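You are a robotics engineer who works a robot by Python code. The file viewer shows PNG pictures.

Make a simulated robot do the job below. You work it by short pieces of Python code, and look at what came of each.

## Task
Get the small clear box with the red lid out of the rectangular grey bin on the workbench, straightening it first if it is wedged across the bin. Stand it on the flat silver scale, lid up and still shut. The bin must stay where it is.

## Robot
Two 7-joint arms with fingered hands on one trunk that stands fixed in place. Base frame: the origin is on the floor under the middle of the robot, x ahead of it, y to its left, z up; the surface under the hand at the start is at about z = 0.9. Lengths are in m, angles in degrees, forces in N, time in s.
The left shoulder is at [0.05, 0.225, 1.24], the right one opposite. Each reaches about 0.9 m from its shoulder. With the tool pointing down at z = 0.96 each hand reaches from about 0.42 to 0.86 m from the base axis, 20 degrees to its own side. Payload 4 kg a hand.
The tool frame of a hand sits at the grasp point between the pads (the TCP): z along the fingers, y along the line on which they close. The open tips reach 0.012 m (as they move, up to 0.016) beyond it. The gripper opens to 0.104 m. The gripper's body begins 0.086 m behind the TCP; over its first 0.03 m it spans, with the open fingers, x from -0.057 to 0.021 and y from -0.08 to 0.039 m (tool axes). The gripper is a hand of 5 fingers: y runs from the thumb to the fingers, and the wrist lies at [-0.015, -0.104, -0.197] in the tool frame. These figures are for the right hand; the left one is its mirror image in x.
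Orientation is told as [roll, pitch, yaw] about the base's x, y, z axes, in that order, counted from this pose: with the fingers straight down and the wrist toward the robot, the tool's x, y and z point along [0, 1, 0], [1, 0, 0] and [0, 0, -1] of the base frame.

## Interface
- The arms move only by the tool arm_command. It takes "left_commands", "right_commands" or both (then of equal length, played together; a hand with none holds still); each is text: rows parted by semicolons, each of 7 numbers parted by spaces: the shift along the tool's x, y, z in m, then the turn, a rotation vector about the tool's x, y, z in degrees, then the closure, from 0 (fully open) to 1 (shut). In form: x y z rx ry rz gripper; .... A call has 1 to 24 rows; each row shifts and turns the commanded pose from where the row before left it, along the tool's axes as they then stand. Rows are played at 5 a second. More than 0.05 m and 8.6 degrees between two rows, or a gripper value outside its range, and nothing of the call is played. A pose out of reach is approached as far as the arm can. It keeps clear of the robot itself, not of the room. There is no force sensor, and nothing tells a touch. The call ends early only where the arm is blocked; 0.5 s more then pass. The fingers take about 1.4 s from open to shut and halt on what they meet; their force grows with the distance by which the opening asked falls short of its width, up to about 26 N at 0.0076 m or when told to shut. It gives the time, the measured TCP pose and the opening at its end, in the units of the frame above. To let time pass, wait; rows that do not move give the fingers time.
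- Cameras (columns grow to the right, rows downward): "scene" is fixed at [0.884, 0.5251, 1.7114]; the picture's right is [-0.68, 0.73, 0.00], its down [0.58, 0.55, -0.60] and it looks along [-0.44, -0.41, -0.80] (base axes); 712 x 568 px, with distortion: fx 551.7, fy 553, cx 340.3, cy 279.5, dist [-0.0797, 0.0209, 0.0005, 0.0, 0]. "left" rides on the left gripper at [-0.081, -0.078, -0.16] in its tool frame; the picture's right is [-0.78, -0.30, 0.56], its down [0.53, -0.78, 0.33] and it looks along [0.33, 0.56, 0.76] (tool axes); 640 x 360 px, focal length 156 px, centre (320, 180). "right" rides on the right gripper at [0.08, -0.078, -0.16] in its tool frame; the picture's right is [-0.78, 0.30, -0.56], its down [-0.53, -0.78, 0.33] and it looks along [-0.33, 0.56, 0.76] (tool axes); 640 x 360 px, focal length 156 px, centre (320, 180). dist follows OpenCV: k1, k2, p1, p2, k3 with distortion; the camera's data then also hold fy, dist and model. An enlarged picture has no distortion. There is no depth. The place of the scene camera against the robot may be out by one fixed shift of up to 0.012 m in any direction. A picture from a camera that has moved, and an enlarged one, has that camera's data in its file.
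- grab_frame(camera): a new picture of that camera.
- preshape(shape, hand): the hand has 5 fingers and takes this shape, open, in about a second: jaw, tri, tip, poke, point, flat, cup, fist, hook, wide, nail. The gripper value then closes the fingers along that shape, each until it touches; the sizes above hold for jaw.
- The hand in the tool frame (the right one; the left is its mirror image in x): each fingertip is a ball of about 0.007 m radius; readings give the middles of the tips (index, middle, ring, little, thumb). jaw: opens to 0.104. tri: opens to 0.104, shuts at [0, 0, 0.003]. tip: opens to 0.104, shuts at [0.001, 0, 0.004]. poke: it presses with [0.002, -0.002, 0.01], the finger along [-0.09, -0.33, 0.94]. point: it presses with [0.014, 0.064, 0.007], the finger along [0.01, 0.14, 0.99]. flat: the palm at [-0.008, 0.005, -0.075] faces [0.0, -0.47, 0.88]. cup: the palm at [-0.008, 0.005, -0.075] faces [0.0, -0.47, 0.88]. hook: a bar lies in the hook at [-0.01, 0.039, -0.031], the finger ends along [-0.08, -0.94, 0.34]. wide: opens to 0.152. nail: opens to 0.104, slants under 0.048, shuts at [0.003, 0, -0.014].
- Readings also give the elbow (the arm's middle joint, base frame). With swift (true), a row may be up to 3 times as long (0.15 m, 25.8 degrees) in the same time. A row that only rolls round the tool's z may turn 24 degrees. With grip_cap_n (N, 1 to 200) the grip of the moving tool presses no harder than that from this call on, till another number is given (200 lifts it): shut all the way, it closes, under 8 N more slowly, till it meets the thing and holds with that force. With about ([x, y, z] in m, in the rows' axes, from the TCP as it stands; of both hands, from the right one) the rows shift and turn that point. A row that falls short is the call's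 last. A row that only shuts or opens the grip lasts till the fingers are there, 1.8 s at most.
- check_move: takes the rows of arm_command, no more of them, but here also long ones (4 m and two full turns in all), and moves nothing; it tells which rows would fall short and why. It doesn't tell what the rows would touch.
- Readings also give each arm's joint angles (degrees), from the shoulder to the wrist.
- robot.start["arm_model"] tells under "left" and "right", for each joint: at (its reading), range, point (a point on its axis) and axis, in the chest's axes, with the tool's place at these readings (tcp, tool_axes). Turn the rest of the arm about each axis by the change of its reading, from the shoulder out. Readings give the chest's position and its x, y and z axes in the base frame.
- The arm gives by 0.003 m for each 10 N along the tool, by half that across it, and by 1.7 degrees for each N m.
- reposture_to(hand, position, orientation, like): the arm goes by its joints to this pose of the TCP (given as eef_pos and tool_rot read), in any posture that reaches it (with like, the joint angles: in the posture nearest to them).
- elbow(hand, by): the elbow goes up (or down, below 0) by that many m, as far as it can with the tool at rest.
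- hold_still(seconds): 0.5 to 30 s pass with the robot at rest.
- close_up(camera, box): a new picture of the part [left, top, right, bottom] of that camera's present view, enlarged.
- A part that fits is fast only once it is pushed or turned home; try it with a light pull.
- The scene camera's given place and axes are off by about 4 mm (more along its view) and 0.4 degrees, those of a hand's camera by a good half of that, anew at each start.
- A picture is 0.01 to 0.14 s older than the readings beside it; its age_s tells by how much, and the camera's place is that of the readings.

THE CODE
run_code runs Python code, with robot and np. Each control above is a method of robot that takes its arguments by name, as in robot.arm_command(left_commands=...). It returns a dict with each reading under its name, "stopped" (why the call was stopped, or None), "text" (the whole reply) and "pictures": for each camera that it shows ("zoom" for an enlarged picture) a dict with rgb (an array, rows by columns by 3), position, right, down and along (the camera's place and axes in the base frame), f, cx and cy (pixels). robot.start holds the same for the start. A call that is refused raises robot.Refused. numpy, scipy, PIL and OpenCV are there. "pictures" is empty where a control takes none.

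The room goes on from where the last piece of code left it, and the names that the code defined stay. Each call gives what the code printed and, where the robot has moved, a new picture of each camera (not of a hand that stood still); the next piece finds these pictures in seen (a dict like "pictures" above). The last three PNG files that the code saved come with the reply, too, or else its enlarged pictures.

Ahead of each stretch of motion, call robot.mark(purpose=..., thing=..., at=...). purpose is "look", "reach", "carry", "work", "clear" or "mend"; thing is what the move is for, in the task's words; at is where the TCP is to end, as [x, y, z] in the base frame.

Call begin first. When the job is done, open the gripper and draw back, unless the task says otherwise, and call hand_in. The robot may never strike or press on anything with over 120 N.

Request:
begin()

```text
The code runs in /workdir/runs/start0.
t: 0.0
left_eef_pos: [0.3893, 0.4263, 1.2638]
left_tool_rot: [0.0, 0.0, 23.2]
left_opening: 0.1038
left_shape: jaw
left_fingertips: [[-0.0059, 0.0575, 0.0029], [0.0102, 0.0594, 0.0037], [0.0274, 0.0597, -0.0003], [0.0425, 0.0563, -0.0192], [0.0, -0.0588, 0.0019]]
left_joint angles: [22.7, 103.3, 12.9, 121.4, 90.1, -91.4, 53.1]
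left_elbow: [0.0355, 0.5625, 1.3288]
right_eef_pos: [0.5336, 0.0011, 1.1898]
right_tool_rot: [0.0, -0.1, 23.2]
right_opening: 0.1039
right_shape: jaw
right_fingertips: [[0.0065, 0.0587, 0.0027], [-0.0103, 0.0588, 0.0048], [-0.0281, 0.0594, -0.0004], [-0.0426, 0.0565, -0.0187], [-0.0002, -0.059, 0.0017]]
right_joint angles: [90.9, 23.8, -65.9, 103.3, 66.2, -91.5, 50.9]
right_elbow: [0.3761, -0.3473, 1.2527]
chest position: [-0.0006, -0.0006, 1.2406]
chest axes: [[1.0, 0.0, 0.0], [0.0, 1.0, 0.0], [0.0, 0.0, 1.0]]
at 0 s; pictures: scene, right, left
```

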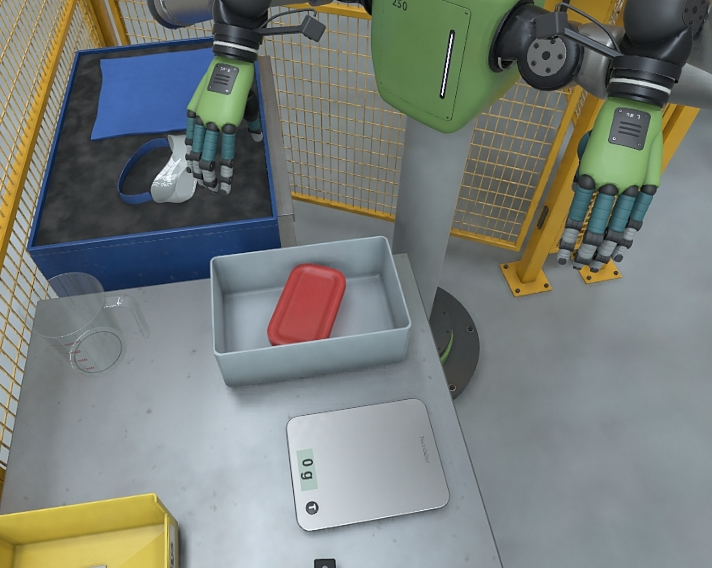

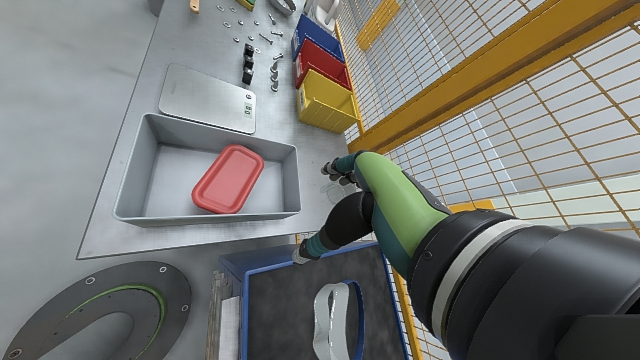

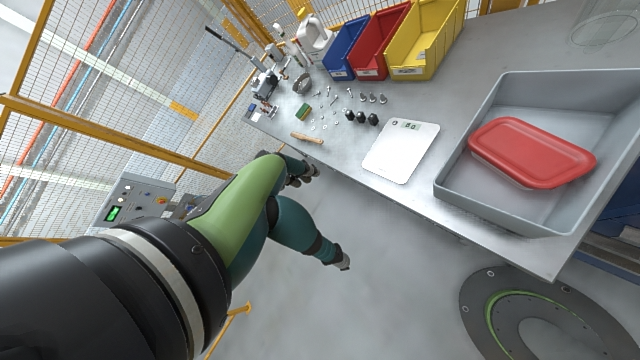

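```python
import cv2, numpy as np
from PIL import Image
print(robot.start.keys())
for k,v in robot.start['pictures'].items():
    print(k,{a:b for a,b in v.items() if a!='rgb'})
print(robot.start['arm_model'])
z=robot.close_up(camera='scene',box=[195,220,425,400])
print(z['text']); print({a:b for a,b in z['pictures']['zoom'].items() if a!='rgb'})
Z={}
Z['s']=z['pictures']['zoom']
z=robot.close_up(camera='right',box=[100,95,320,240]);Z['r']=z['pictures']['zoom']
z=robot.close_up(camera='left',box=[420,55,640,250]);Z['l']=z['pictures']['zoom']
for k,v in Z.items(): print(k,v['rgb'].shape,{a:b for a,b in v.items() if a!='rgb'})
```

```text
dict_keys(['stopped', 'text', 't', 'left_eef_pos', 'left_tool_rot', 'left_opening', 'left_shape', 'left_fingertips', 'left_joint angles', 'left_elbow', 'right_eef_pos', 'right_tool_rot', 'right_opening', 'right_shape', 'right_fingertips', 'right_joint angles', 'right_elbow', 'chest position', 'chest axes', 'pictures', 'arm_model'])
scene {'position': array([0.884 , 0.5251, 1.7114]), 'right': array([-0.6842,  0.7293,  0.    ]), 'down': array([ 0.5825,  0.5465, -0.6017]), 'along': array([-0.4388, -0.4117, -0.7987]), 'f': 551.7, 'cx': 340.3, 'cy': 279.5, 'fy': 553.0, 'dist': array([-0.0797,  0.0209,  0.0005,  0.    ,  0.    ]), 'model': 'radial', 'age_s': 0.065}
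right {'position': array([0.4313, 0.0441, 1.349 ]), 'right': array([ 0.5779, -0.5966,  0.5569]), 'down': array([-0.5039, -0.7976, -0.3316]), 'along': array([ 0.6421, -0.089 , -0.7615]), 'f': 155.9, 'cx': 320.0, 'cy': 180.0, 'age_s': 0.031}
left {'position': array([0.3495, 0.3215, 1.4218]), 'right': array([ 0.0328, -0.8305, -0.5561]), 'down': array([-0.9253,  0.1851, -0.3309]), 'along': array([ 0.3778,  0.5254, -0.7624]), 'f': 155.9, 'cx': 320.0, 'cy': 180.0, 'age_s': 0.024}
{'left': {'at': [22.68, 103.34, 12.92, 121.42, 90.08, -91.4, 53.09], 'range': [[-66.0, 170.0], [-23.0, 147.0], [-147.0, 147.0], [2.0, 144.0], [-164.0, 164.0], [-115.0, 115.0], [-172.0, 172.0]], 'point': [[0.05, 0.155, 0.0], [0.05, 0.225, 0.0], [0.0407, 0.3272, 0.0223], [0.0352, 0.5645, 0.086], [0.1205, 0.5224, 0.1359], [0.2871, 0.3987, 0.2214], [0.3175, 0.4117, 0.1775]], 'axis': [[0.0, -1.0, 0.0], [0.9227, 0.0, 0.3856], [0.089, -0.973, -0.2128], [0.572, 0.2248, -0.7889], [-0.7422, 0.5513, -0.381], [-0.35, -0.8038, -0.4811], [-0.5531, -0.2372, 0.7986]], 'slides': [False, False, False, False, False, False, False], 'tcp': [0.389, 0.426, 0.0242], 'tool_axes': [[-0.3942, 0.919, -0.0001], [0.919, 0.3942, 0.0], [0.0001, -0.0001, -1.0]]}, 'right': {'at': [90.88, 23.81, -65.92, 103.29, 66.17, -91.45, 50.95], 'range': [[-66.0, 170.0], [-23.0, 147.0], [-147.0, 147.0], [2.0, 144.0], [-164.0, 164.0], [-115.0, 115.0], [-172.0, 172.0]], 'point': [[0.05, -0.155, 0.0], [0.05, -0.225, 0.0], [0.1461, -0.2674, 0.0015], [0.3774, -0.3496, 0.0132], [0.4119, -0.258, 0.0575], [0.4439, -0.0548, 0.1471], [0.4743, -0.0417, 0.1032]], 'axis': [[0.0, -1.0, 0.0], [0.0154, 0.0, -0.9999], [0.9147, -0.4038, 0.014], [-0.1787, -0.3733, 0.9103], [0.1424, 0.9057, 0.3993], [0.8183, -0.3347, 0.4673], [0.5531, 0.2372, -0.7986]], 'slides': [False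, False, False, False, False, False, False], 'tcp': [0.534, 0.0002, -0.0501], 'tool_axes': [[-0.394, 0.9191, 0.0001], [0.9191, 0.394, 0.0], [0.0, 0.0001, -1.0]]}}
3.07 times; it has an f, cx and cy of its own
{'position': array([0.884 , 0.5251, 1.7114]), 'right': array([-0.6842,  0.7293,  0.    ]), 'down': array([ 0.5825,  0.5465, -0.6017]), 'along': array([-0.4388, -0.4117, -0.7987]), 'f': 1694.7, 'cx': 450.4, 'cy': 190.9, 'age_s': 0.065}
s (571, 712, 3) {'position': array([0.884 , 0.5251, 1.7114]), 'right': array([-0.6842,  0.7293,  0.    ]), 'down': array([ 0.5825,  0.5465, -0.6017]), 'along': array([-0.4388, -0.4117, -0.7987]), 'f': 1694.7, 'cx': 450.4, 'cy': 190.9, 'age_s': 0.065}
r (360, 640, 3) {'position': array([0.4313, 0.0441, 1.349 ]), 'right': array([ 0.5779, -0.5966,  0.5569]), 'down': array([-0.5039, -0.7976, -0.3316]), 'along': array([ 0.6421, -0.089 , -0.7615]), 'f': 387.0, 'cx': 593.1, 'cy': 211.0, 'age_s': 0.031}
l (360, 640, 3) {'position': array([0.3495, 0.3215, 1.4218]), 'right': array([ 0.0328, -0.8305, -0.5561]), 'down': array([-0.9253,  0.1851, -0.3309]), 'along': array([ 0.3778,  0.5254, -0.7624]), 'f': 287.7, 'cx': 49.2, 'cy': 230.8, 'age_s': 0.024}
at 0 s; pictures: 002_zoom.png, 003_zoom.png, 004_zoom.png
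```

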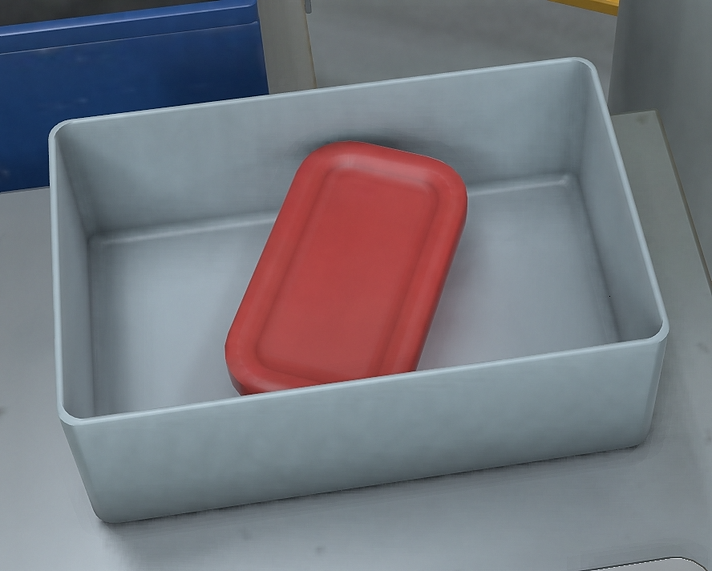

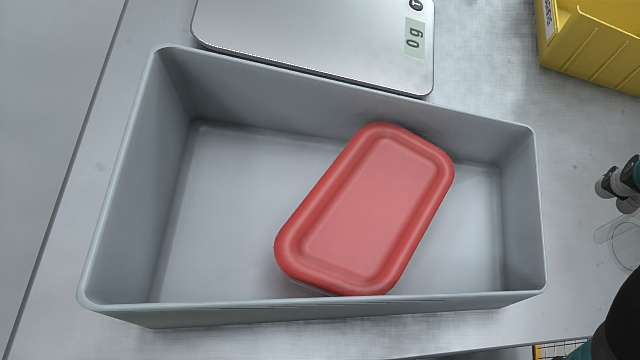

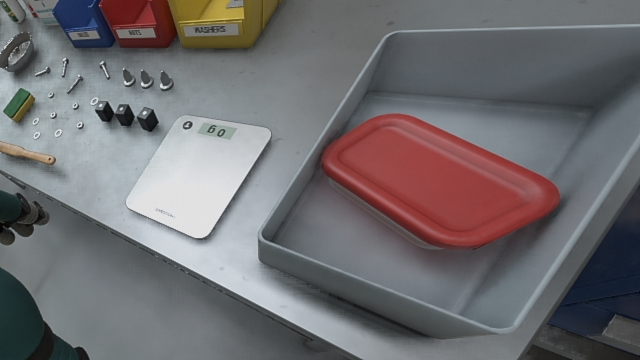

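```python
from scipy.optimize import least_squares
from scipy.spatial.transform import Rotation as Rot
np.set_printoptions(precision=4,suppress=True)
def ray(c,u,v):
    if 'dist' in c and c.get('dist') is not None:
        K=np.array([[c['f'],0,c['cx']],[0,c.get('fy',c['f']),c['cy']],[0,0,1]])
        p=cv2.undistortPoints(np.array([[[u,v]]],float),K,np.array(c['dist'],float))[0,0]
    else:
        p=((u-c['cx'])/c['f'],(v-c['cy'])/c['f'])
    d=c['along']+p[0]*c['right']+p[1]*c['down']
    return np.array(c['position']),d/np.linalg.norm(d)
def proj(c,P):
    P=np.atleast_2d(P)-c['position']
    x=P@c['right']/(P@c['along']); y=P@c['down']/(P@c['along'])
    if 'dist' in c and c.get('dist') is not None:
        k1,k2,p1,p2,k3=c['dist']; r2=x*x+y*y
        f=1+k1*r2+k2*r2**2+k3*r2**3
        x,y=x*f+2*p1*x*y+p2*(r2+2*x*x), y*f+p1*(r2+2*y*y)+2*p2*x*y
    return np.stack([c['cx']+c['f']*x,c['cy']+c.get('fy',c['f'])*y],1)
def onz(c,u,v,z):
    o,d=ray(c,u,v); return o+d*(z-o[2])/d[2]
def tri(obs):
    A=np.zeros((3,3));b=np.zeros(3)
    rs=[ray(*o) for o in obs]
    for o,d in rs:
        M=np.eye(3)-np.outer(d,d);A+=M;b+=M@o
    P=np.linalg.solve(A,b)
    return P,[round(float(np.linalg.norm(np.cross(P-o,d))),4) for o,d in rs]
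s,r,l=Z['s'],Z['r'],Z['l']
print('A',tri([(s,56,127),(r,543,288)]))
print('B',tri([(s,590,63),(r,83,302),(l,510,330)]))
print('C',tri([(s,663,335),(r,158,48),(l,261,238)]))
print('D',tri([(s,67,419),(r,530,128),(l,391,35)]))
# lid corners
print(tri([(s,330,147),(r,380,293),(l,553,192)]))
print(tri([(s,458,177),(r,279,262),(l,462,243)]))
print(tri([(s,230,365),(r,452,165),(l,392,116)]))
z=robot.close_up(camera='scene',box=[270,380,470,545]);Z['s2']=z['pictures']['zoom']
z=robot.close_up(camera='right',box=[145,50,275,145]);Z['r2']=z['pictures']['zoom']
z=robot.close_up(camera='right',box=[170,135,285,225]);Z['r3']=z['pictures']['zoom']
```

```text
A (array([ 0.6097, -0.0214,  1.0061]), [0.0006, 0.0006])
B (array([0.3778, 0.1533, 1.007 ]), [0.004, 0.0024, 0.0057])
C (array([0.4864, 0.2955, 1.0031]), [0.0018, 0.0027, 0.0038])
D (array([0.7172, 0.1201, 1.0052]), [0.0019, 0.0034, 0.0045])
(array([0.5007, 0.0686, 0.9691]), [0.0035, 0.0032, 0.0026])
(array([0.4627, 0.1328, 0.9631]), [0.0027, 0.0014, 0.0031])
(array([0.6313, 0.134 , 0.9658]), [0.0015, 0.0038, 0.0048])
at 0 s; pictures: 005_zoom.png, 006_zoom.png, 007_zoom.png
```

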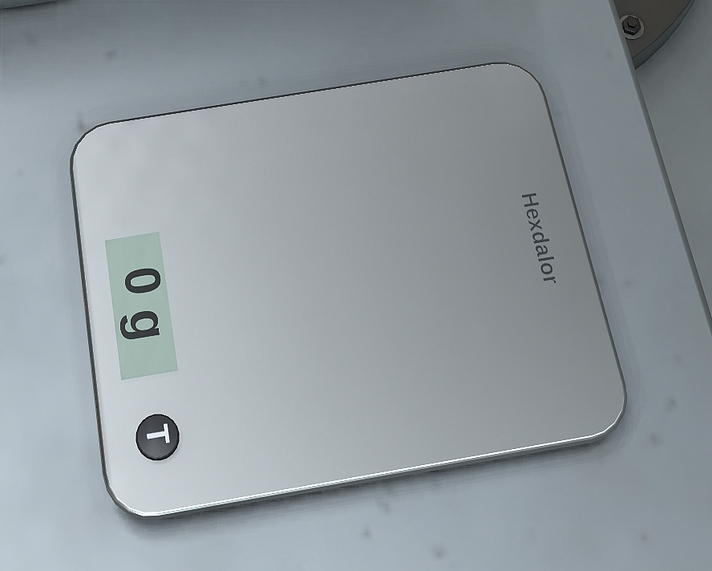

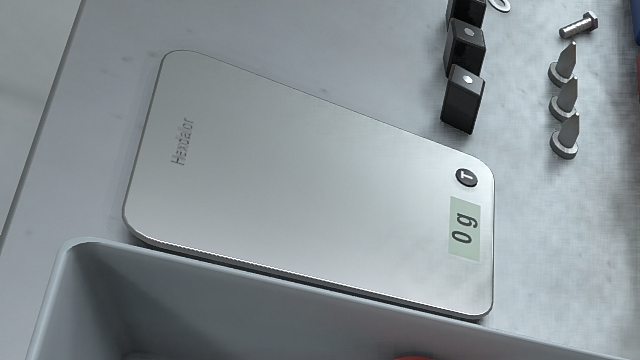

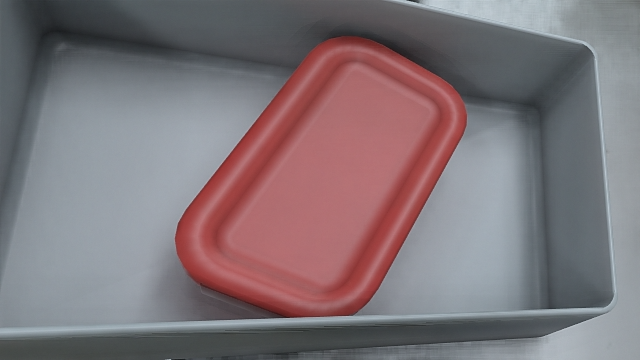

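```python
z=robot.close_up(camera='left',box=[455,105,610,200]);Z['l3']=z['pictures']['zoom']
z=robot.close_up(camera='scene',box=[255,252,360,357]);Z['s3']=z['pictures']['zoom']
def redmask(c):
    im=c['rgb'].astype(float)
    m=((im[...,0]>1.35*im[...,1]+5)&(im[...,0]>1.3*im[...,2]+5)).astype(np.uint8)
    m=cv2.morphologyEx(m,cv2.MORPH_OPEN,np.ones((3,3)))
    cs,_=cv2.findContours(m,cv2.RETR_EXTERNAL,cv2.CHAIN_APPROX_NONE)
    return cs
def bigc(c):
    return max(redmask(c),key=cv2.contourArea)[:,0,:].astype(float)
for k in ['s3','r3','l3']:
    c=Z[k]; C=bigc(c)
    for zz in [0.955,0.96,0.965,0.97]:
        P=np.array([onz(c,u,v,zz)[:2] for u,v in C[::3]],np.float32)
        print(k,zz,cv2.minAreaRect(P*1000))
```

```text
s3 0.955 ((545.0673217773438, 133.56405639648438), (174.84945678710938, 101.00765228271484), 27.554542541503906)
s3 0.96 ((547.3077392578125, 136.1522216796875), (173.69366455078125, 100.33993530273438), 27.55449867248535)
s3 0.965 ((549.5482177734375, 138.7404022216797), (172.53790283203125, 99.67225646972656), 27.554492950439453)
s3 0.97 ((551.78857421875, 141.32855224609375), (171.38214111328125, 99.00460052490234), 27.554487228393555)
r3 0.955 ((553.1503295898438, 140.37313842773438), (177.51300048828125, 100.62836456298828), 27.723880767822266)
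r3 0.96 ((551.6039428710938, 139.15139770507812), (175.2603302001953, 99.35136413574219), 27.723892211914062)
r3 0.965 ((550.0575561523438, 137.9296417236328), (173.00762939453125, 98.07434844970703), 27.723857879638672)
r3 0.97 ((548.5113525390625, 136.70790100097656), (170.75491333007812, 96.79736328125), 27.72390365600586)
l3 0.955 ((548.369873046875, 131.78012084960938), (174.883544921875, 106.59254455566406), 27.702861785888672)
l3 0.96 ((546.2396850585938, 133.8122100830078), (173.01026916503906, 105.45082092285156), 27.70282554626465)
l3 0.965 ((544.1095581054688, 135.84434509277344), (171.1370849609375, 104.30908203125), 27.702802658081055)
l3 0.97 ((541.9794921875, 137.87643432617188), (169.26373291015625, 103.16741180419922), 27.702686309814453)
at 0 s; pictures: 008_zoom.png, 009_zoom.png
```

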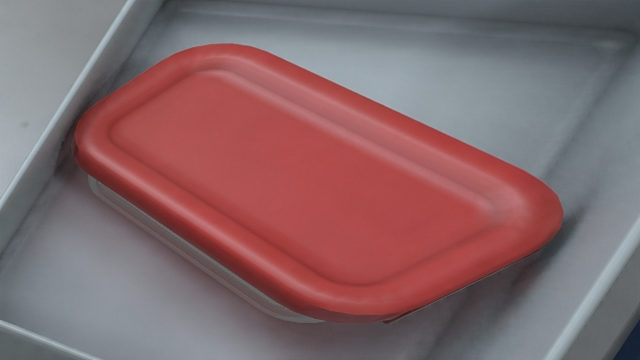

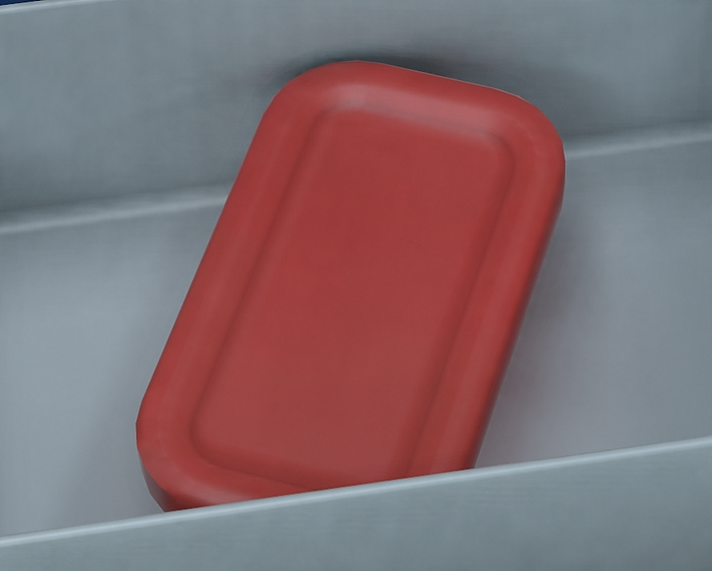

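```python
z=robot.close_up(camera='left',box=[495,150,602,210]);Z['l4']=z['pictures']['zoom']
z=robot.close_up(camera='left',box=[445,110,552,190]);Z['l5']=z['pictures']['zoom']
z=robot.close_up(camera='right',box=[165,175,272,235]);Z['r4']=z['pictures']['zoom']
def enh(c,name,g=1.0,sc=2):
    im=c['rgb'].astype(float)
    lo,hi=np.percentile(im,1),np.percentile(im,99)
    im=np.clip((im-lo)/(hi-lo),0,1)**g*255
    Image.fromarray(im.astype(np.uint8)).resize((int(im.shape[1]*sc),int(im.shape[0]*sc)),Image.BICUBIC).save(name)
enh(Z['l4'],'a.png',0.8);enh(Z['l5'],'b.png',0.8);enh(Z['r4'],'c.png',0.8)
```

```text
at 0 s; pictures: a.png, b.png, c.png
```

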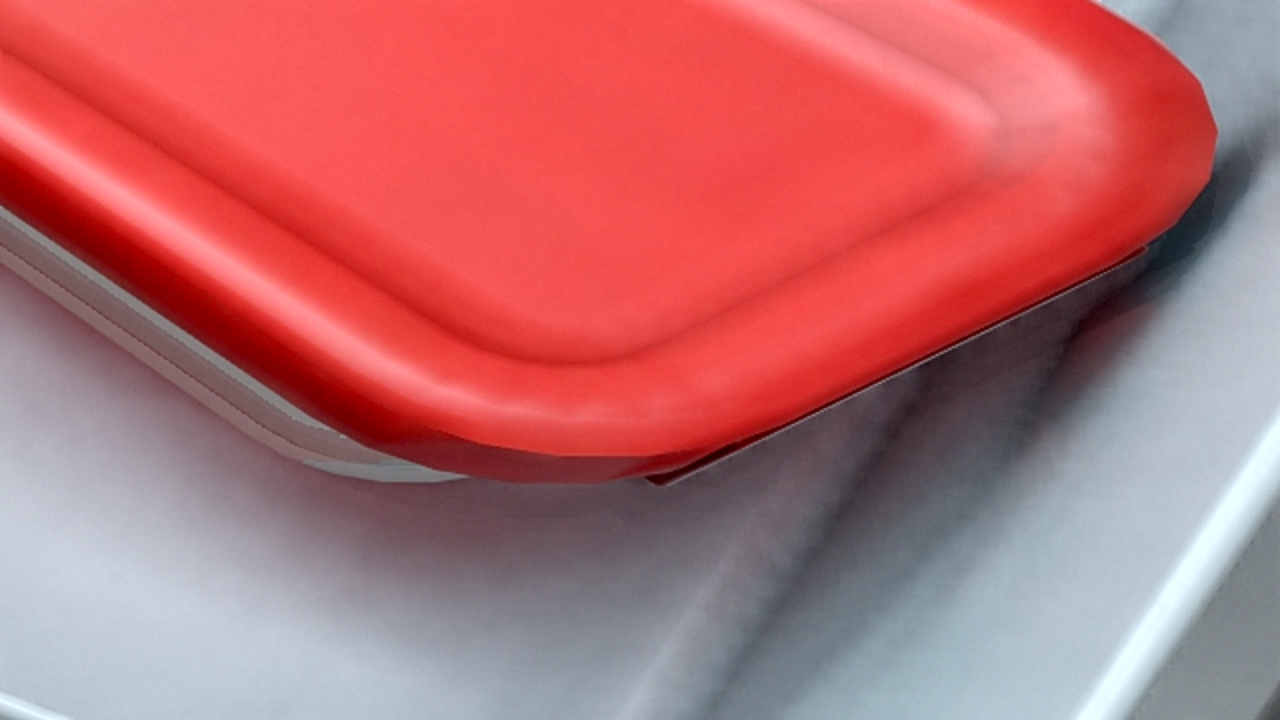

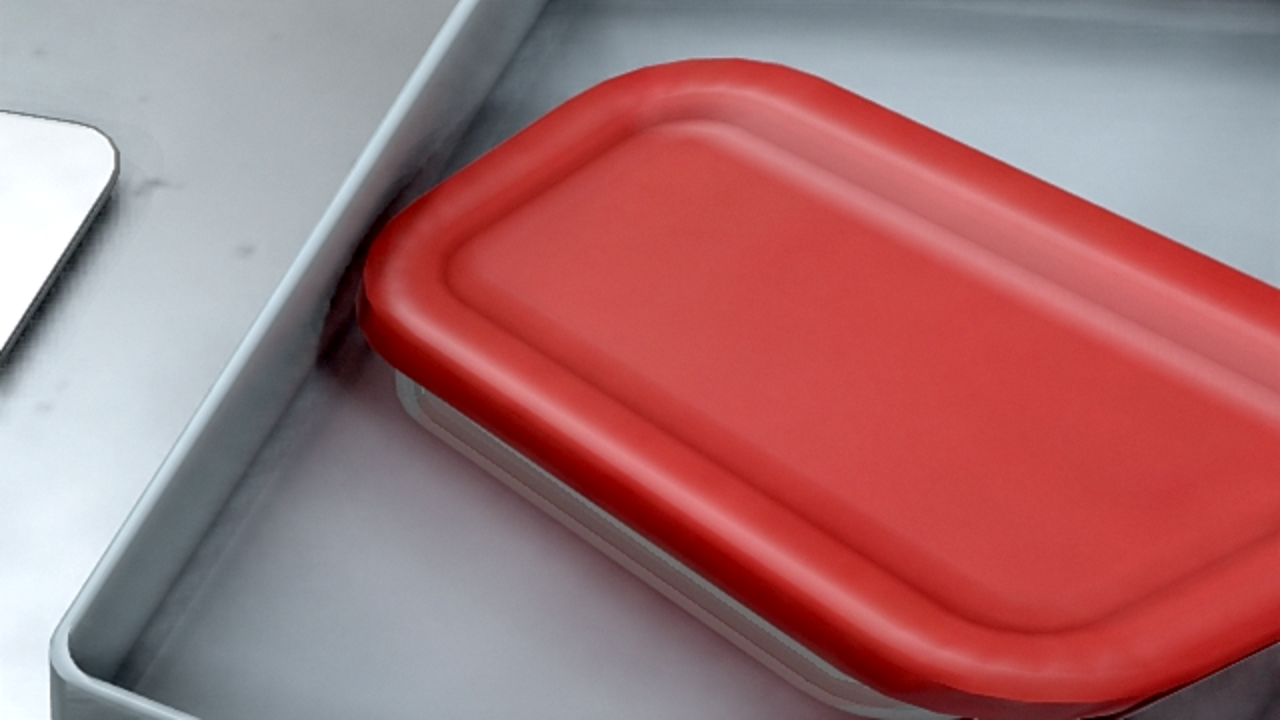

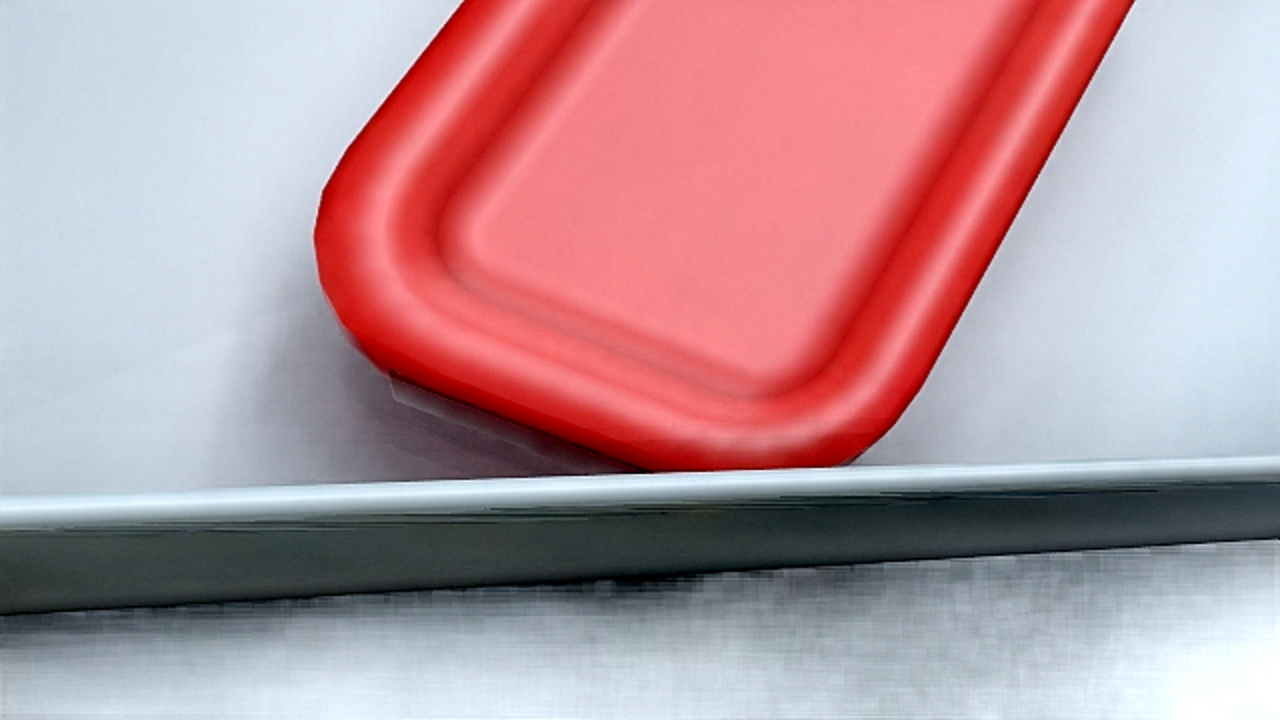

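```python
s2,r2=Z['s2'],Z['r2']
print('T',tri([(s2,157,437),(r2,466,177),(l,188,125)]))
print('disp',tri([(s2,106,240),(r2,479,259)]),tri([(s2,159,232),(r2,447,251)]),tri([(s2,177,370),(r2,450,197)]),tri([(s2,121,379),(r2,480,206)]))
print('H',tri([(s2,530,196),(r2,178,163)]), tri([(s2,548,282),(r2,186,120)]))
for zz in [0.91,0.915,0.92]:
    print(zz)
    for c,pts in [(s2,[(82,134),(530,73),(618,428),(116,505)]),(r2,[(487,313),(127,233),(170,53),(490,168)])]:
        P=np.array([onz(c,u,v,zz) for u,v in pts]); print(P[:,:2].round(4).tolist(),P.mean(0))
# bin inner floor corners
print('floorA',tri([(s,93,240),(r,505,291)]))
print('floorB',tri([(s,570,177),(l,447,315)]))
print('floorC',tri([(r,197,122)]+[(l,275,247)]))
print('floorD',tri([(r,497,166),(l,366,95)]))
for zz in [0.9,0.905,0.91]:
    print(zz,'outer bottom D',onz(s,103,520,zz),'C',onz(s,645,445,zz),'floor A',onz(s,93,240,zz),'floorB',onz(s,570,177,zz),'floorC',onz(r,197,122,zz),'floorD',onz(r,497,166,zz))
# table edge
print('tablecorner',tri([(s,655,110),(robot.start['pictures']['right'],76,259),(robot.start['pictures']['left'],553,282)]))
```

```text
T (array([0.7622, 0.3562, 0.9152]), [0.0015, 0.0032, 0.0041])
disp (array([0.7213, 0.2842, 0.9187]), [0.0003, 0.0003]) (array([0.7025, 0.2985, 0.9174]), [0.0001, 0.0001]) (array([0.7386, 0.3446, 0.9153]), [0.0001, 0.0001]) (array([0.7573, 0.3304, 0.9164]), [0.0002, 0.0002])
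H (array([0.5789, 0.4059, 0.9158]), [0.0004, 0.0004]) (array([0.6023, 0.4358, 0.9156]), [0.0011, 0.0011])
0.91
[[0.6928, 0.2387], [0.5299, 0.3688], [0.6295, 0.4927], [0.7921, 0.3627]] [0.6611 0.3658 0.91  ]
[[0.7012, 0.2429], [0.5297, 0.3676], [0.6249, 0.4949], [0.7976, 0.3678]] [0.6633 0.3683 0.91  ]
0.915
[[0.694, 0.2405], [0.5321, 0.3698], [0.6311, 0.4929], [0.7927, 0.3637]] [0.6625 0.3667 0.915 ]
[[0.6981, 0.2407], [0.5286, 0.364], [0.6226, 0.4897], [0.7935, 0.3641]] [0.6607 0.3646 0.915 ]
0.92
[[0.6952, 0.2423], [0.5343, 0.3708], [0.6326, 0.4931], [0.7932, 0.3648]] [0.6638 0.3677 0.92  ]
[[0.695, 0.2384], [0.5275, 0.3603], [0.6204, 0.4846], [0.7893, 0.3604]] [0.658  0.3609 0.92  ]
floorA (array([ 0.6142, -0.009 ,  0.9183]), [0.0, 0.0])
floorB (array([0.3949, 0.1549, 0.9229]), [0.0073, 0.0073])
floorC (array([0.4873, 0.2752, 0.9387]), [0.0016, 0.0016])
floorD (array([0.7111, 0.1209, 0.9101]), [0.0036, 0.0036])
0.9 outer bottom D [0.7197 0.1218 0.9   ] C [0.4915 0.3005 0.9   ] floor A [ 0.608  -0.0214  0.9   ] floorB [0.3812 0.1523 0.9   ] floorC [0.4909 0.2963 0.9   ] floorD [0.7218 0.1233 0.9   ]
0.905 outer bottom D [0.7207 0.1243 0.905 ] C [0.4939 0.3019 0.905 ] floor A [ 0.6097 -0.018   0.905 ] floorB [0.3843 0.1546 0.905 ] floorC [0.4902 0.2935 0.905 ] floorD [0.7186 0.1224 0.905 ]
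0.91 outer bottom D [0.7217 0.1268 0.91  ] C [0.4963 0.3033 0.91  ] floor A [ 0.6114 -0.0146  0.91  ] floorB [0.3874 0.1569 0.91  ] floorC [0.4895 0.2907 0.91  ] floorD [0.7153 0.1215 0.91  ]
tablecorner (array([0.3002, 0.1527, 0.8963]), [0.0025, 0.0023, 0.0044])
at 0 s; pictures: none, as the robot has not moved
```

```python
def rrect(L,W,rr,n=10):
    pts=[]
    for i,(sx,sy) in enumerate([(1,1),(-1,1),(-1,-1),(1,-1)]):
        for a in np.linspace(0,np.pi/2,n)+i*np.pi/2:
            pts.append([sx*(L/2-rr)+rr*np.cos(a),sy*(W/2-rr)+rr*np.sin(a)])
    return np.array(pts)
def lidpts(p):
    cx,cy,th,L,W,rr,z0,z1=p[:8]
    R=np.array([[np.cos(th),-np.sin(th)],[np.sin(th),np.cos(th)]])
    out=[]
    for ins,zz in [(0,z0),(0,z1-0.003),(0.003,z1)]:
        q=rrect(L-2*ins,W-2*ins,rr-ins)@R.T+[cx,cy]
        out.append(np.c_[q,np.full(len(q),zz)])
    return np.vstack(out)
from scipy.spatial import ConvexHull
def hulld(uv,C):
    h=ConvexHull(uv); return (C@h.equations[:,:2].T+h.equations[:,2]).max(1)
data=[]
for k in ['s3','r3','l3']:
    C=bigc(Z[k])[::4]
    if k=='s3': C=C[C[:,1]<511-(C[:,0]-170)*(43/302)-6]
    if k=='r3': C=C[C[:,1]<311]
    data.append((Z[k],C))
def res(p):
    out=[]
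    for i,(c,C) in enumerate(data):
        off=p[8+3*i:11+3*i]
        d=hulld(proj(c,lidpts(p)-off),C)+0.5
        dist=np.linalg.norm(c['position']-[0.55,0.14,0.96])
        out.append(d/c['f']*dist/0.0005*0.3)
        out.append(off/(0.006 if i==0 else 0.003))
    return np.concatenate(out)
p0=np.r_[0.549,0.138,np.radians(27.6),0.171,0.096,0.025,0.957,0.97,np.zeros(9)]
sol=least_squares(res,p0,x_scale=0.01,loss='soft_l1');p=sol.x
print(p[:2],np.degrees(p[2]),p[3:8],p[8:],np.std(sol.fun))
th=p[2];ex=np.array([np.cos(th),np.sin(th)]);ey=np.array([-np.sin(th),np.cos(th)])
for u,v in [(396,385),(420,428),(830,705)]:
    q=onz(Z['l5'],u/2,v/2,0.904)+p[14:17]; print(q,(q[:2]-p[:2])@ex,(q[:2]-p[:2])@ey)
for u,v in [(663,485),(1143,252)]:
    q=onz(Z['l4'],u/2,v/2,0.955)+p[14:17]; print(q,(q[:2]-p[:2])@ex,(q[:2]-p[:2])@ey)
print('tab',tri([(Z['l4'],663/2,485/2),(Z['r4'],397/2,402/2)]))
```

```text
[0.5468 0.1366] 27.688998288288104 [0.1686 0.0971 0.0297 0.957  0.9729] [-0.0018 -0.0005  0.0043 -0.0027 -0.0006  0.0004  0.0041  0.0007 -0.0014] 0.22150198027683424
[0.5913 0.1918 0.9026] 0.06501353671073491 0.028232659109456108
[0.5762 0.1903 0.9026] 0.05097779178223431 0.03394069853457311
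[0.4821 0.1389 0.9026] -0.05619860321456383 0.0321307856897756
[0.4594 0.1218 0.9536] -0.08424499946973504 0.027479362037655903
[0.487  0.069  0.9536] -0.0843421361498184 -0.032086723561723214
tab (array([0.4601, 0.1176, 0.9458]), [0.0027, 0.0027])
at 0 s; pictures: none, as the robot has not moved
```

```python
R0=np.array([[0,1,0],[1,0,0],[0,0,-1]],float).T
def RT(rpy): return Rot.from_euler('xyz',rpy,degrees=True).as_matrix()@R0
def Ry(y): return RT([0,0,y])
def rows(p,R,way):
    out=[]
    for q,Q,g in way:
        d=R.T@(np.array(q)-p); rv=Rot.from_matrix(R.T@Q).as_rotvec(degrees=True)
        out.append(' '.join(f'{x:.5f}' for x in d)+' '+' '.join(f'{x:.3f}' for x in rv)+f' {g:.3f}')
        p,R=np.array(q,float),Q
    return '; '.join(out)
st=robot.start
pL=np.array(st['left_eef_pos']);RL=RT(st['left_tool_rot'])
B=np.array([0.547,0.137])
way=[([*B,1.04],Ry(-62.3),0),([*B,0.948],Ry(-62.3),0),([*B,0.948],Ry(-95),0),([*B,0.948],Ry(-127),0),([*B,1.075],Ry(-127),0),([0.6,0.26,1.075],Ry(-82),0),([0.652,0.374,1.04],Ry(-38),0),([0.652,0.374,0.962],Ry(-38),0),([0.62,0.39,1.1],Ry(-38),0)]
c=robot.check_move(left_commands=rows(pL,RL,way));print(c['text'])
```

```text
left hand would fall short: row 3, 4, 5, 6 (row 3: joint 1, 2 at its end (1 is at the shoulder); short by 0.002 m and 16.0 degrees; another posture of the arm reaches the last pose)
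left fingertips at the last pose, as now bent (base frame): [[0.662, 0.349, 1.097], [0.673, 0.362, 1.096], [0.684, 0.375, 1.1], [0.691, 0.389, 1.119], [0.573, 0.426, 1.098]]
at 0 s; pictures: scene
```

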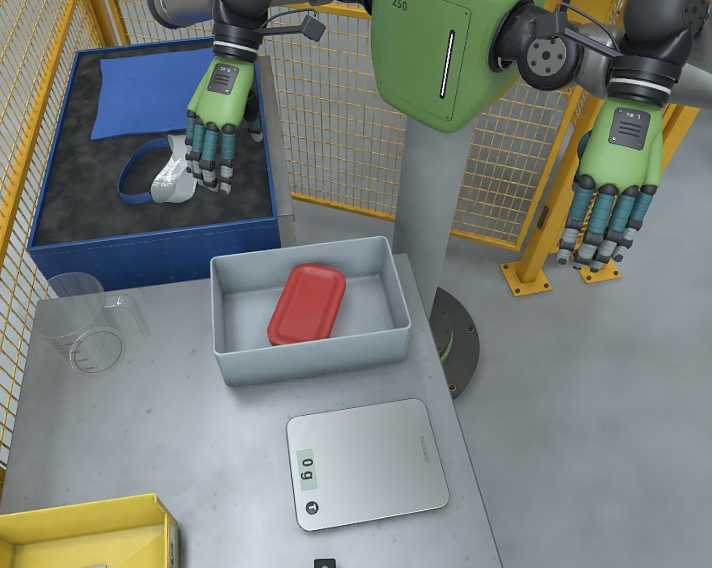

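```python
AM=st['arm_model'];CH=np.array([0,0,1.24])
def fk(h,q,full=False):
    m=AM[h];R=np.eye(3);t=np.zeros(3);pts=[]
    for i in range(7):
        a=np.array(m['axis'][i]);a=a/np.linalg.norm(a);pt=np.array(m['point'][i])
        pts.append(R@pt+t+CH)
        Ri=Rot.from_rotvec(a*np.radians(q[i]-m['at'][i])).as_matrix()
        t=t+R@(pt-Ri@pt);R=R@Ri
    P=R@np.array(m['tcp'])+t+CH;T=R@np.array(m['tool_axes']).T
    return (P,T,pts) if full else (P,T)
def ik(h,P,T,q0,w=1e-4):
    lo,hi=np.array(AM[h]['range']).T
    def f(q):
        p,R=fk(h,q);return np.r_[(p-P),0.3*Rot.from_matrix(R@T.T).as_rotvec(),w*np.radians(q-q0)]
    s=least_squares(f,np.clip(q0,lo+1e-3,hi-1e-3),bounds=(lo,hi),x_scale=50,max_nfev=60)
    return s.x,np.linalg.norm(s.fun[:6])
rng=np.random.default_rng(0)
def sols(h,P,T,n=25):
    lo,hi=np.array(AM[h]['range']).T;out=[]
    for i in range(n):
        q,e=ik(h,np.array(P),T,rng.uniform(lo,hi))
        if e<1e-3: out.append(np.r_[q,fk(h,q,True)[2][3]])
    return np.array(sorted(out,key=lambda a:a[-1]))
import time
np.set_printoptions(linewidth=160,precision=2)
for y in [-62.3,-127,117.7,53]:
    t0=time.time();print('left',y);print(sols('left',[*B,0.948],Ry(y),18))
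```

```text
left -62.3
[[  32.83   18.2   -15.31   99.18   52.31  -95.02  -32.57    0.25    0.33    0.97]
 [  35.68   25.67  -23.59   99.18   59.13  -88.1   -27.86    0.25    0.37    0.99]
 [  38.14   30.06  -29.21   99.18   63.08  -83.56  -25.35    0.25    0.39    1.01]
 [  43.09   36.22  -38.68   99.17 -111.23   76.41  157.91    0.26    0.42    1.04]
 [  48.48   40.73  -47.65   99.17 -106.66   70.24  160.12    0.26    0.44    1.07]
 [ -65.6   144.52   37.42   99.16  -42.43   17.45  139.98    0.32    0.42    1.35]
 [ -63.54  146.91   33.6    99.16  -31.62   15.58  131.29    0.33    0.41    1.36]
 [ 116.5    33.07 -146.48   99.17  -31.41   15.55  131.09    0.33    0.41    1.36]]
left -127
[[  51.84   17.28  -30.46   70.07 -103.62  115.     91.18    0.33    0.32    1.05]
 [  85.48   32.25  -98.8    70.08  -52.13   79.9    83.7     0.36    0.39    1.21]
 [  88.46   31.73 -104.22   70.08  -48.06   77.8    81.91    0.36    0.39    1.23]
 [ 101.1    26.17 -128.93   70.08  -26.96   69.81   71.09    0.37    0.37    1.29]
 [ 107.46  -23.    144.1    70.06   67.92   89.55   21.14    0.37    0.1     1.32]
 [ 107.61  -22.8   144.54   70.06   67.55   89.3    21.24    0.37    0.1     1.32]
 [ 108.48  -21.61  147.     70.06   65.46   87.91   21.84    0.37    0.11    1.33]]
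left 117.7
[[  92.28   13.76 -110.67   72.48  -84.89  108.41   -5.34    0.39    0.29    1.25]
 [  96.55   11.87 -118.13   72.48  -78.76  103.63   -6.05    0.39    0.28    1.27]
 [ 108.1     2.36 -141.03   72.48  -58.57   88.94  -11.81    0.39    0.23    1.33]]
left 53
[[  28.63   -7.7   -20.66  101.34  144.01  115.   -125.13    0.23    0.17    0.95]
 [  26.61  -13.77  -15.44  101.35  -43.34 -110.69   49.23    0.22    0.14    0.95]
 [  26.48  -14.23  -15.05  101.35  -43.87 -110.35   48.84    0.22    0.13    0.95]
 [  24.7   -22.48   -8.21  101.35  -52.51 -103.71   42.64    0.2     0.09    0.96]
 [  24.67  -22.66   -8.07  101.35  -52.68 -103.56   42.52    0.2     0.09    0.96]
 [  24.67  -22.66   -8.06  101.35  -52.68 -103.55   42.52    0.2     0.09    0.96]
 [  66.     26.95  -75.83  101.36   35.97 -115.    114.03    0.35    0.37    1.11]
 [  66.     26.95  -75.83  101.36   35.97 -115.    114.03    0.35    0.37    1.11]
 [  82.16   27.98  -96.01  101.36   51.62 -104.45  125.66    0.37    0.37    1.19]
 [ 102.38   21.62 -121.81  101.35   68.53  -86.63  135.89    0.38    0.34    1.3 ]
 [ 119.67    4.96 -147.    101.34  -93.5    62.21  -38.54    0.36    0.24    1.4 ]]
at 0 s; pictures: none, as the robot has not moved
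```

```python
np.set_printoptions(linewidth=160,precision=3)
qL=np.array(st['left_joint angles']);qR=np.array(st['right_joint angles'])
def handpts(h,P,T,wide=True):
    m=-1 if h=='left' else 1
    yo=0.094 if wide else 0.074
    pts=[[m*x,y,z] for x in(-0.058,-0.02,0.024) for y,z in[(yo,0),(yo,-0.03),(0.07,-0.06),(0.039,-0.09),(0.039,-0.116),(-0.02,-0.16)]]
    pts+=[[0,-0.092 if wide else -0.068,z] for z in (0.01,-0.03,-0.06,-0.09)]+[[m*0.08,-0.078,-0.16],[m*-0.015,-0.104,-0.197],[0,0.06,0.011]]
    return np.array(pts)@T.T+P
HR=handpts('right',*fk('right',qR),wide=False)
for like in ([50,42,-50,99,75,-68,-19],[65,48,-72,99,90,-55,-18],[80,48,-95,99,100,-42,-20]):
    q1,e=ik('left',np.r_[B,1.045],Ry(-62.3),np.array(like,float));print(q1,e,fk('left',q1,True)[2][3])
    for a in np.linspace(0,1,9):
        P,T,pts=fk('left',qL+(q1-qL)*a,True);H=handpts('left',P,T)
        print('  ',P,Rot.from_matrix(T@R0.T).as_euler('xyz',degrees=True).round(0),'minz',H[:,2].min().round(3),'dR',np.linalg.norm(H[:,None]-HR[None],axis=2).min().round(3),'elbow',pts[3])
    q=q1
    for P,y in [([*B,0.948],-62.3),([*B,0.948],-85),([*B,0.948],-105),([*B,0.948],-127),([*B,1.075],-127),([0.6,0.26,1.075],-82),([0.652,0.374,1.04],-38),([0.652,0.374,0.962],-38)]:
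        q,e=ik('left',np.array(P),Ry(y),q);print('     ',q.round(0),round(e,4),fk('left',q,True)[2][3])
```

```text
[ 59.208  41.39  -46.71  101.403  79.541 -78.459 -14.231] 5.503813445912911e-07 [0.291 0.445 1.112]
   [0.389 0.426 1.264] [-0.  0. 23.] minz 1.253 dR 0.3 elbow [0.035 0.565 1.326]
   [0.406 0.43  1.229] [-3.  3. 16.] minz 1.214 dR 0.312 elbow [0.051 0.573 1.281]
   [0.427 0.422 1.191] [-6.  5.  7.] minz 1.176 dR 0.314 elbow [0.074 0.575 1.239]
   [0.451 0.4   1.155] [-8.  5. -2.] minz 1.138 dR 0.307 elbow [0.104 0.569 1.201]
   [0.477 0.366 1.123] [-10.   5. -13.] minz 1.105 dR 0.279 elbow [0.138 0.557 1.168]
   [0.501 0.32  1.095] [-10.   4. -24.] minz 1.08 dR 0.223 elbow [0.175 0.538 1.143]
   [0.522 0.265 1.073] [ -8.   2. -37.] minz 1.06 dR 0.166 elbow [0.214 0.512 1.125]
   [0.538 0.203 1.056] [ -5.   0. -49.] minz 1.045 dR 0.115 elbow [0.254 0.481 1.115]
   [0.547 0.137 1.045] [ -0.  -0. -62.] minz 1.034 dR 0.068 elbow [0.291 0.445 1.112]
      [ 50.  42. -50.  99.  74. -69. -19.] 0.0 [0.266 0.446 1.075]
      [ 54.  38. -51.  89.  88. -77. -47.] 0.0 [0.288 0.43  1.083]
      [ 59.  34. -56.  80.  97. -86. -68.] 0.0 [0.312 0.409 1.098]
      [ 66.  30. -63.  70. 103. -96. -89.] 0.0 [0.34  0.382 1.121]
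      [  76.   29.  -59.   72.  109. -105.  -79.] 0.0 [0.356 0.382 1.174]
      [ 69.  43. -47.  73.  98. -92. -55.] 0.0 [0.303 0.454 1.159]
      [ 62.  50. -41.  72.  81. -75. -28.] 0.0 [0.264 0.485 1.142]
      [ 54.  49. -41.  70.  80. -68. -32.] 0.0 [0.253 0.481 1.113]
[ 74.888  48.374 -69.362 101.403  89.738 -64.689 -12.875] 3.625913497795503e-07 [0.29  0.474 1.183]
   [0.389 0.426 1.264] [-0.  0. 23.] minz 1.253 dR 0.3 elbow [0.035 0.565 1.326]
   [0.407 0.427 1.227] [-4.  3. 16.] minz 1.213 dR 0.312 elbow [0.048 0.573 1.285]
   [0.429 0.414 1.19 ] [-8.  5.  7.] minz 1.174 dR 0.313 elbow [0.069 0.575 1.247]
   [0.454 0.387 1.155] [-11.   5.  -4.] minz 1.136 dR 0.303 elbow [0.098 0.571 1.215]
   [0.48  0.348 1.125] [-12.   4. -15.] minz 1.107 dR 0.26 elbow [0.133 0.562 1.191]
   [0.504 0.3   1.1  ] [-12.   2. -26.] minz 1.084 dR 0.201 elbow [0.172 0.547 1.175]
   [0.523 0.246 1.079] [-10.   0. -38.] minz 1.068 dR 0.145 elbow [0.212 0.527 1.168]
   [0.537 0.19  1.061] [ -6.  -1. -50.] minz 1.05 dR 0.102 elbow [0.252 0.503 1.171]
   [0.547 0.137 1.045] [ -0.  -0. -62.] minz 1.034 dR 0.068 elbow [0.29  0.474 1.183]
      [ 66.  48. -73.  99.  84. -55. -17.] 0.0 [0.28  0.472 1.144]
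      [ 67.  44. -72.  89. 100. -65. -48.] 0.0 [0.298 0.453 1.143]
      [ 69.  38. -73.  80. 108. -77. -70.] 0.0 [0.32  0.427 1.145]
      [ 74.  32. -78.  70. 113. -89. -91.] 0.0 [0.346 0.394 1.159]
      [ 83.  32. -72.  72. 118. -98. -82.] 0.0 [0.355 0.396 1.21 ]
      [ 78.  47. -64.  73. 108. -84. -57.] 0.0 [0.296 0.471 1.196]
      [ 71.  55. -59.  72.  91. -68. -27.] 0.0 [0.258 0.501 1.179]
      [ 63.  54. -60.  70.  91. -60. -31.] 0.0 [0.252 0.497 1.151]
[ 90.42   50.212 -90.206 101.402  98.533 -53.857 -13.788] 1.959366432898816e-06 [0.289 0.481 1.242]
   [0.389 0.426 1.264] [-0.  0. 23.] minz 1.253 dR 0.3 elbow [0.035 0.565 1.326]
   [0.407 0.423 1.224] [-5.  4. 15.] minz 1.21 dR 0.312 elbow [0.046 0.573 1.285]
   [0.431 0.404 1.186] [-10.   5.   5.] minz 1.168 dR 0.311 elbow [0.068 0.575 1.249]
   [0.457 0.37  1.153] [-14.   4.  -6.] minz 1.132 dR 0.292 elbow [0.098 0.572 1.221]
   [0.483 0.325 1.125] [-16.   2. -17.] minz 1.105 dR 0.233 elbow [0.136 0.563 1.202]
   [0.505 0.273 1.102] [-15.   0. -29.] minz 1.086 dR 0.171 elbow [0.177 0.549 1.195]
   [0.522 0.22  1.082] [-12.  -2. -40.] minz 1.069 dR 0.119 elbow [0.218 0.53  1.199]
   [0.535 0.173 1.063] [ -7.  -2. -52.] minz 1.05 dR 0.089 elbow [0.256 0.507 1.215]
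   [0.547 0.137 1.045] [  0.   0. -62.] minz 1.034 dR 0.068 elbow [0.289 0.481 1.242]
      [ 82.  49. -94.  99.  93. -44. -16.] 0.0 [0.292 0.476 1.203]
      [ 78.  45. -88.  89. 110. -57. -50.] 0.0 [0.306 0.458 1.187]
      [ 78.  40. -86.  80. 117. -70. -73.] 0.0 [0.327 0.432 1.181]
      [ 79.  33. -88.  70. 120. -84. -93.] 0.0 [0.351 0.396 1.184]
      [ 89.  33. -82.  72. 124. -94. -85.] 0.0 [0.353 0.401 1.235]
      [ 89.  50. -82.  73. 119. -77. -60.] 0.0 [0.292 0.479 1.237]
      [ 86.  58. -83.  72. 104. -59. -29.] 0.0 [0.254 0.51  1.226]
      [ 78.  57. -84.  70. 104. -51. -32.] 0.0 [0.255 0.506 1.198]
at 0 s; pictures: none, as the robot has not moved
```

```python
robot.mark(purpose='reach',thing='small clear box with the red lid',at=[0.547,0.137,0.948])
a=robot.preshape(shape='wide',hand='left');print(a['text'])
G=B-0.005*ex
a=robot.reposture_to(hand='left',position=[float(G[0]),float(G[1]),1.045],orientation=[0,0,-62.3],like=[75,48,-69,101,90,-65,-13]);print(a['text'])
```

```text
t: 0.9
left_eef_pos: [0.3893, 0.4263, 1.2638]
left_tool_rot: [0.0, 0.0, 23.2]
left_opening: 0.1496
left_shape: wide
left_fingertips: [[-0.0059, 0.082, -0.0129], [0.0115, 0.0817, -0.0121], [0.0283, 0.0797, -0.014], [0.0451, 0.0748, -0.0341], [-0.0002, -0.0826, -0.0158]]
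left_joint angles: [22.7, 103.3, 12.9, 121.4, 90.1, -91.4, 53.1]
left_elbow: [0.0355, 0.5625, 1.3288]
right_eef_pos: [0.5337, 0.0011, 1.1898]
right_tool_rot: [0.0, -0.1, 23.2]
right_opening: 0.1039
right_shape: jaw
right_fingertips: [[0.0065, 0.0587, 0.0027], [-0.0103, 0.0588, 0.0048], [-0.0281, 0.0594, -0.0004], [-0.0426, 0.0565, -0.0187], [-0.0002, -0.059, 0.0017]]
right_joint angles: [90.9, 23.8, -65.9, 103.3, 66.2, -91.4, 51.0]
right_elbow: [0.3761, -0.3473, 1.2527]
chest position: [-0.0006, -0.0006, 1.2406]
chest axes: [[1.0, 0.0, 0.0], [0.0, 1.0, 0.0], [0.0, 0.0, 1.0]]
t: 3.8
left_eef_pos: [0.5421, 0.135, 1.0456]
left_tool_rot: [0.1, 0.0, -62.5]
left_opening: 0.151
left_shape: wide
left_fingertips: [[-0.0063, 0.0833, -0.0139], [0.0115, 0.0824, -0.012], [0.0286, 0.0829, -0.0175], [0.0458, 0.0781, -0.0384], [-0.0002, -0.0826, -0.0158]]
left_joint angles: [72.7, 48.0, -66.6, 102.5, 88.1, -66.1, -12.0]
left_elbow: [0.2892, 0.4709, 1.1757]
right_eef_pos: [0.5337, 0.0011, 1.1898]
right_tool_rot: [0.0, -0.1, 23.2]
right_opening: 0.1039
right_shape: jaw
right_fingertips: [[0.0065, 0.0587, 0.0027], [-0.0103, 0.0588, 0.0048], [-0.0281, 0.0594, -0.0004], [-0.0426, 0.0565, -0.0187], [-0.0002, -0.059, 0.0017]]
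right_joint angles: [90.9, 23.8, -65.9, 103.3, 66.2, -91.5, 50.9]
right_elbow: [0.3761, -0.3473, 1.2527]
chest position: [-0.0005, -0.0006, 1.2406]
chest axes: [[1.0, 0.0, -0.0001], [0.0, 1.0, 0.0], [0.0001, 0.0, 1.0]]
at 4 s; pictures: scene, left
```

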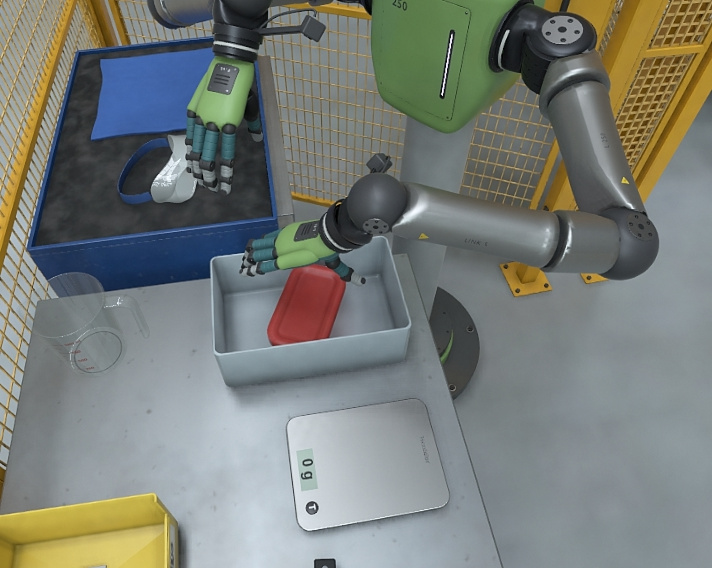

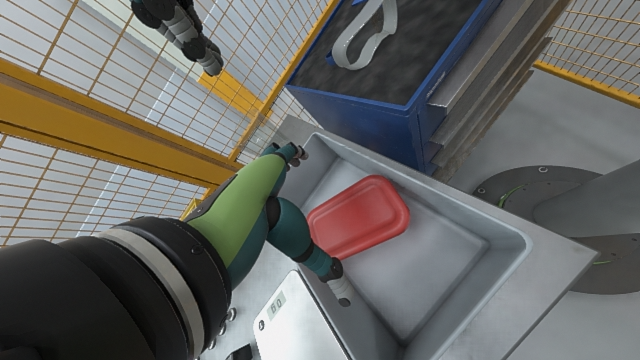

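```python
Z['l6']=robot.close_up(camera='left',box=[270,150,450,280])['pictures']['zoom']
Z['r6']=robot.grab_frame(camera='right')['pictures']['right']
Z['r7']=robot.close_up(camera='right',box=[130,100,330,260])['pictures']['zoom']
def overlay(c,pts,name,sc=2,lines=[]):
    im=cv2.resize(c['rgb'].copy(),None,fx=sc,fy=sc,interpolation=cv2.INTER_CUBIC)
    for u,v in proj(c,pts): cv2.circle(im,(int((u+.5)*sc),int((v+.5)*sc)),2,(0,255,0),-1)
    Image.fromarray(im).save(name)
overlay(Z['l6'],lidpts(p)[:80],'a.png')
PL=np.array(a['left_eef_pos']);RL=RT(a['left_tool_rot'])
tips=np.array(a['left_fingertips'])@RL.T+PL
overlay(Z['r7'],np.vstack([tips,lidpts(p)[:80]]),'b.png')
Z['s6']=robot.close_up(camera='scene',box=[225,225,385,355])['pictures']['zoom']
overlay(Z['s6'],np.vstack([tips,lidpts(p)[:80]]),'c.png',1.5)
way=[([*G,0.948],Ry(-62.3),0),([*G,0.948],Ry(-95),0),([*G,0.948],Ry(-127),0),([*G,1.075],Ry(-127),0),([0.6,0.26,1.075],Ry(-82),0),([0.652,0.374,1.04],Ry(-38),0),([0.652,0.374,0.962],Ry(-38),0),([0.62,0.39,1.1],Ry(-38),0)]
c=robot.check_move(left_commands=rows(PL,RL,way));print(c['text'])
```

```text
every row is in reach
left fingertips at the last pose, as now bent (base frame): [[0.682, 0.334, 1.113], [0.692, 0.348, 1.112], [0.702, 0.361, 1.116], [0.71, 0.379, 1.137], [0.554, 0.441, 1.114]]
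at 4 s; pictures: scene, a.png, b.png, c.png
```

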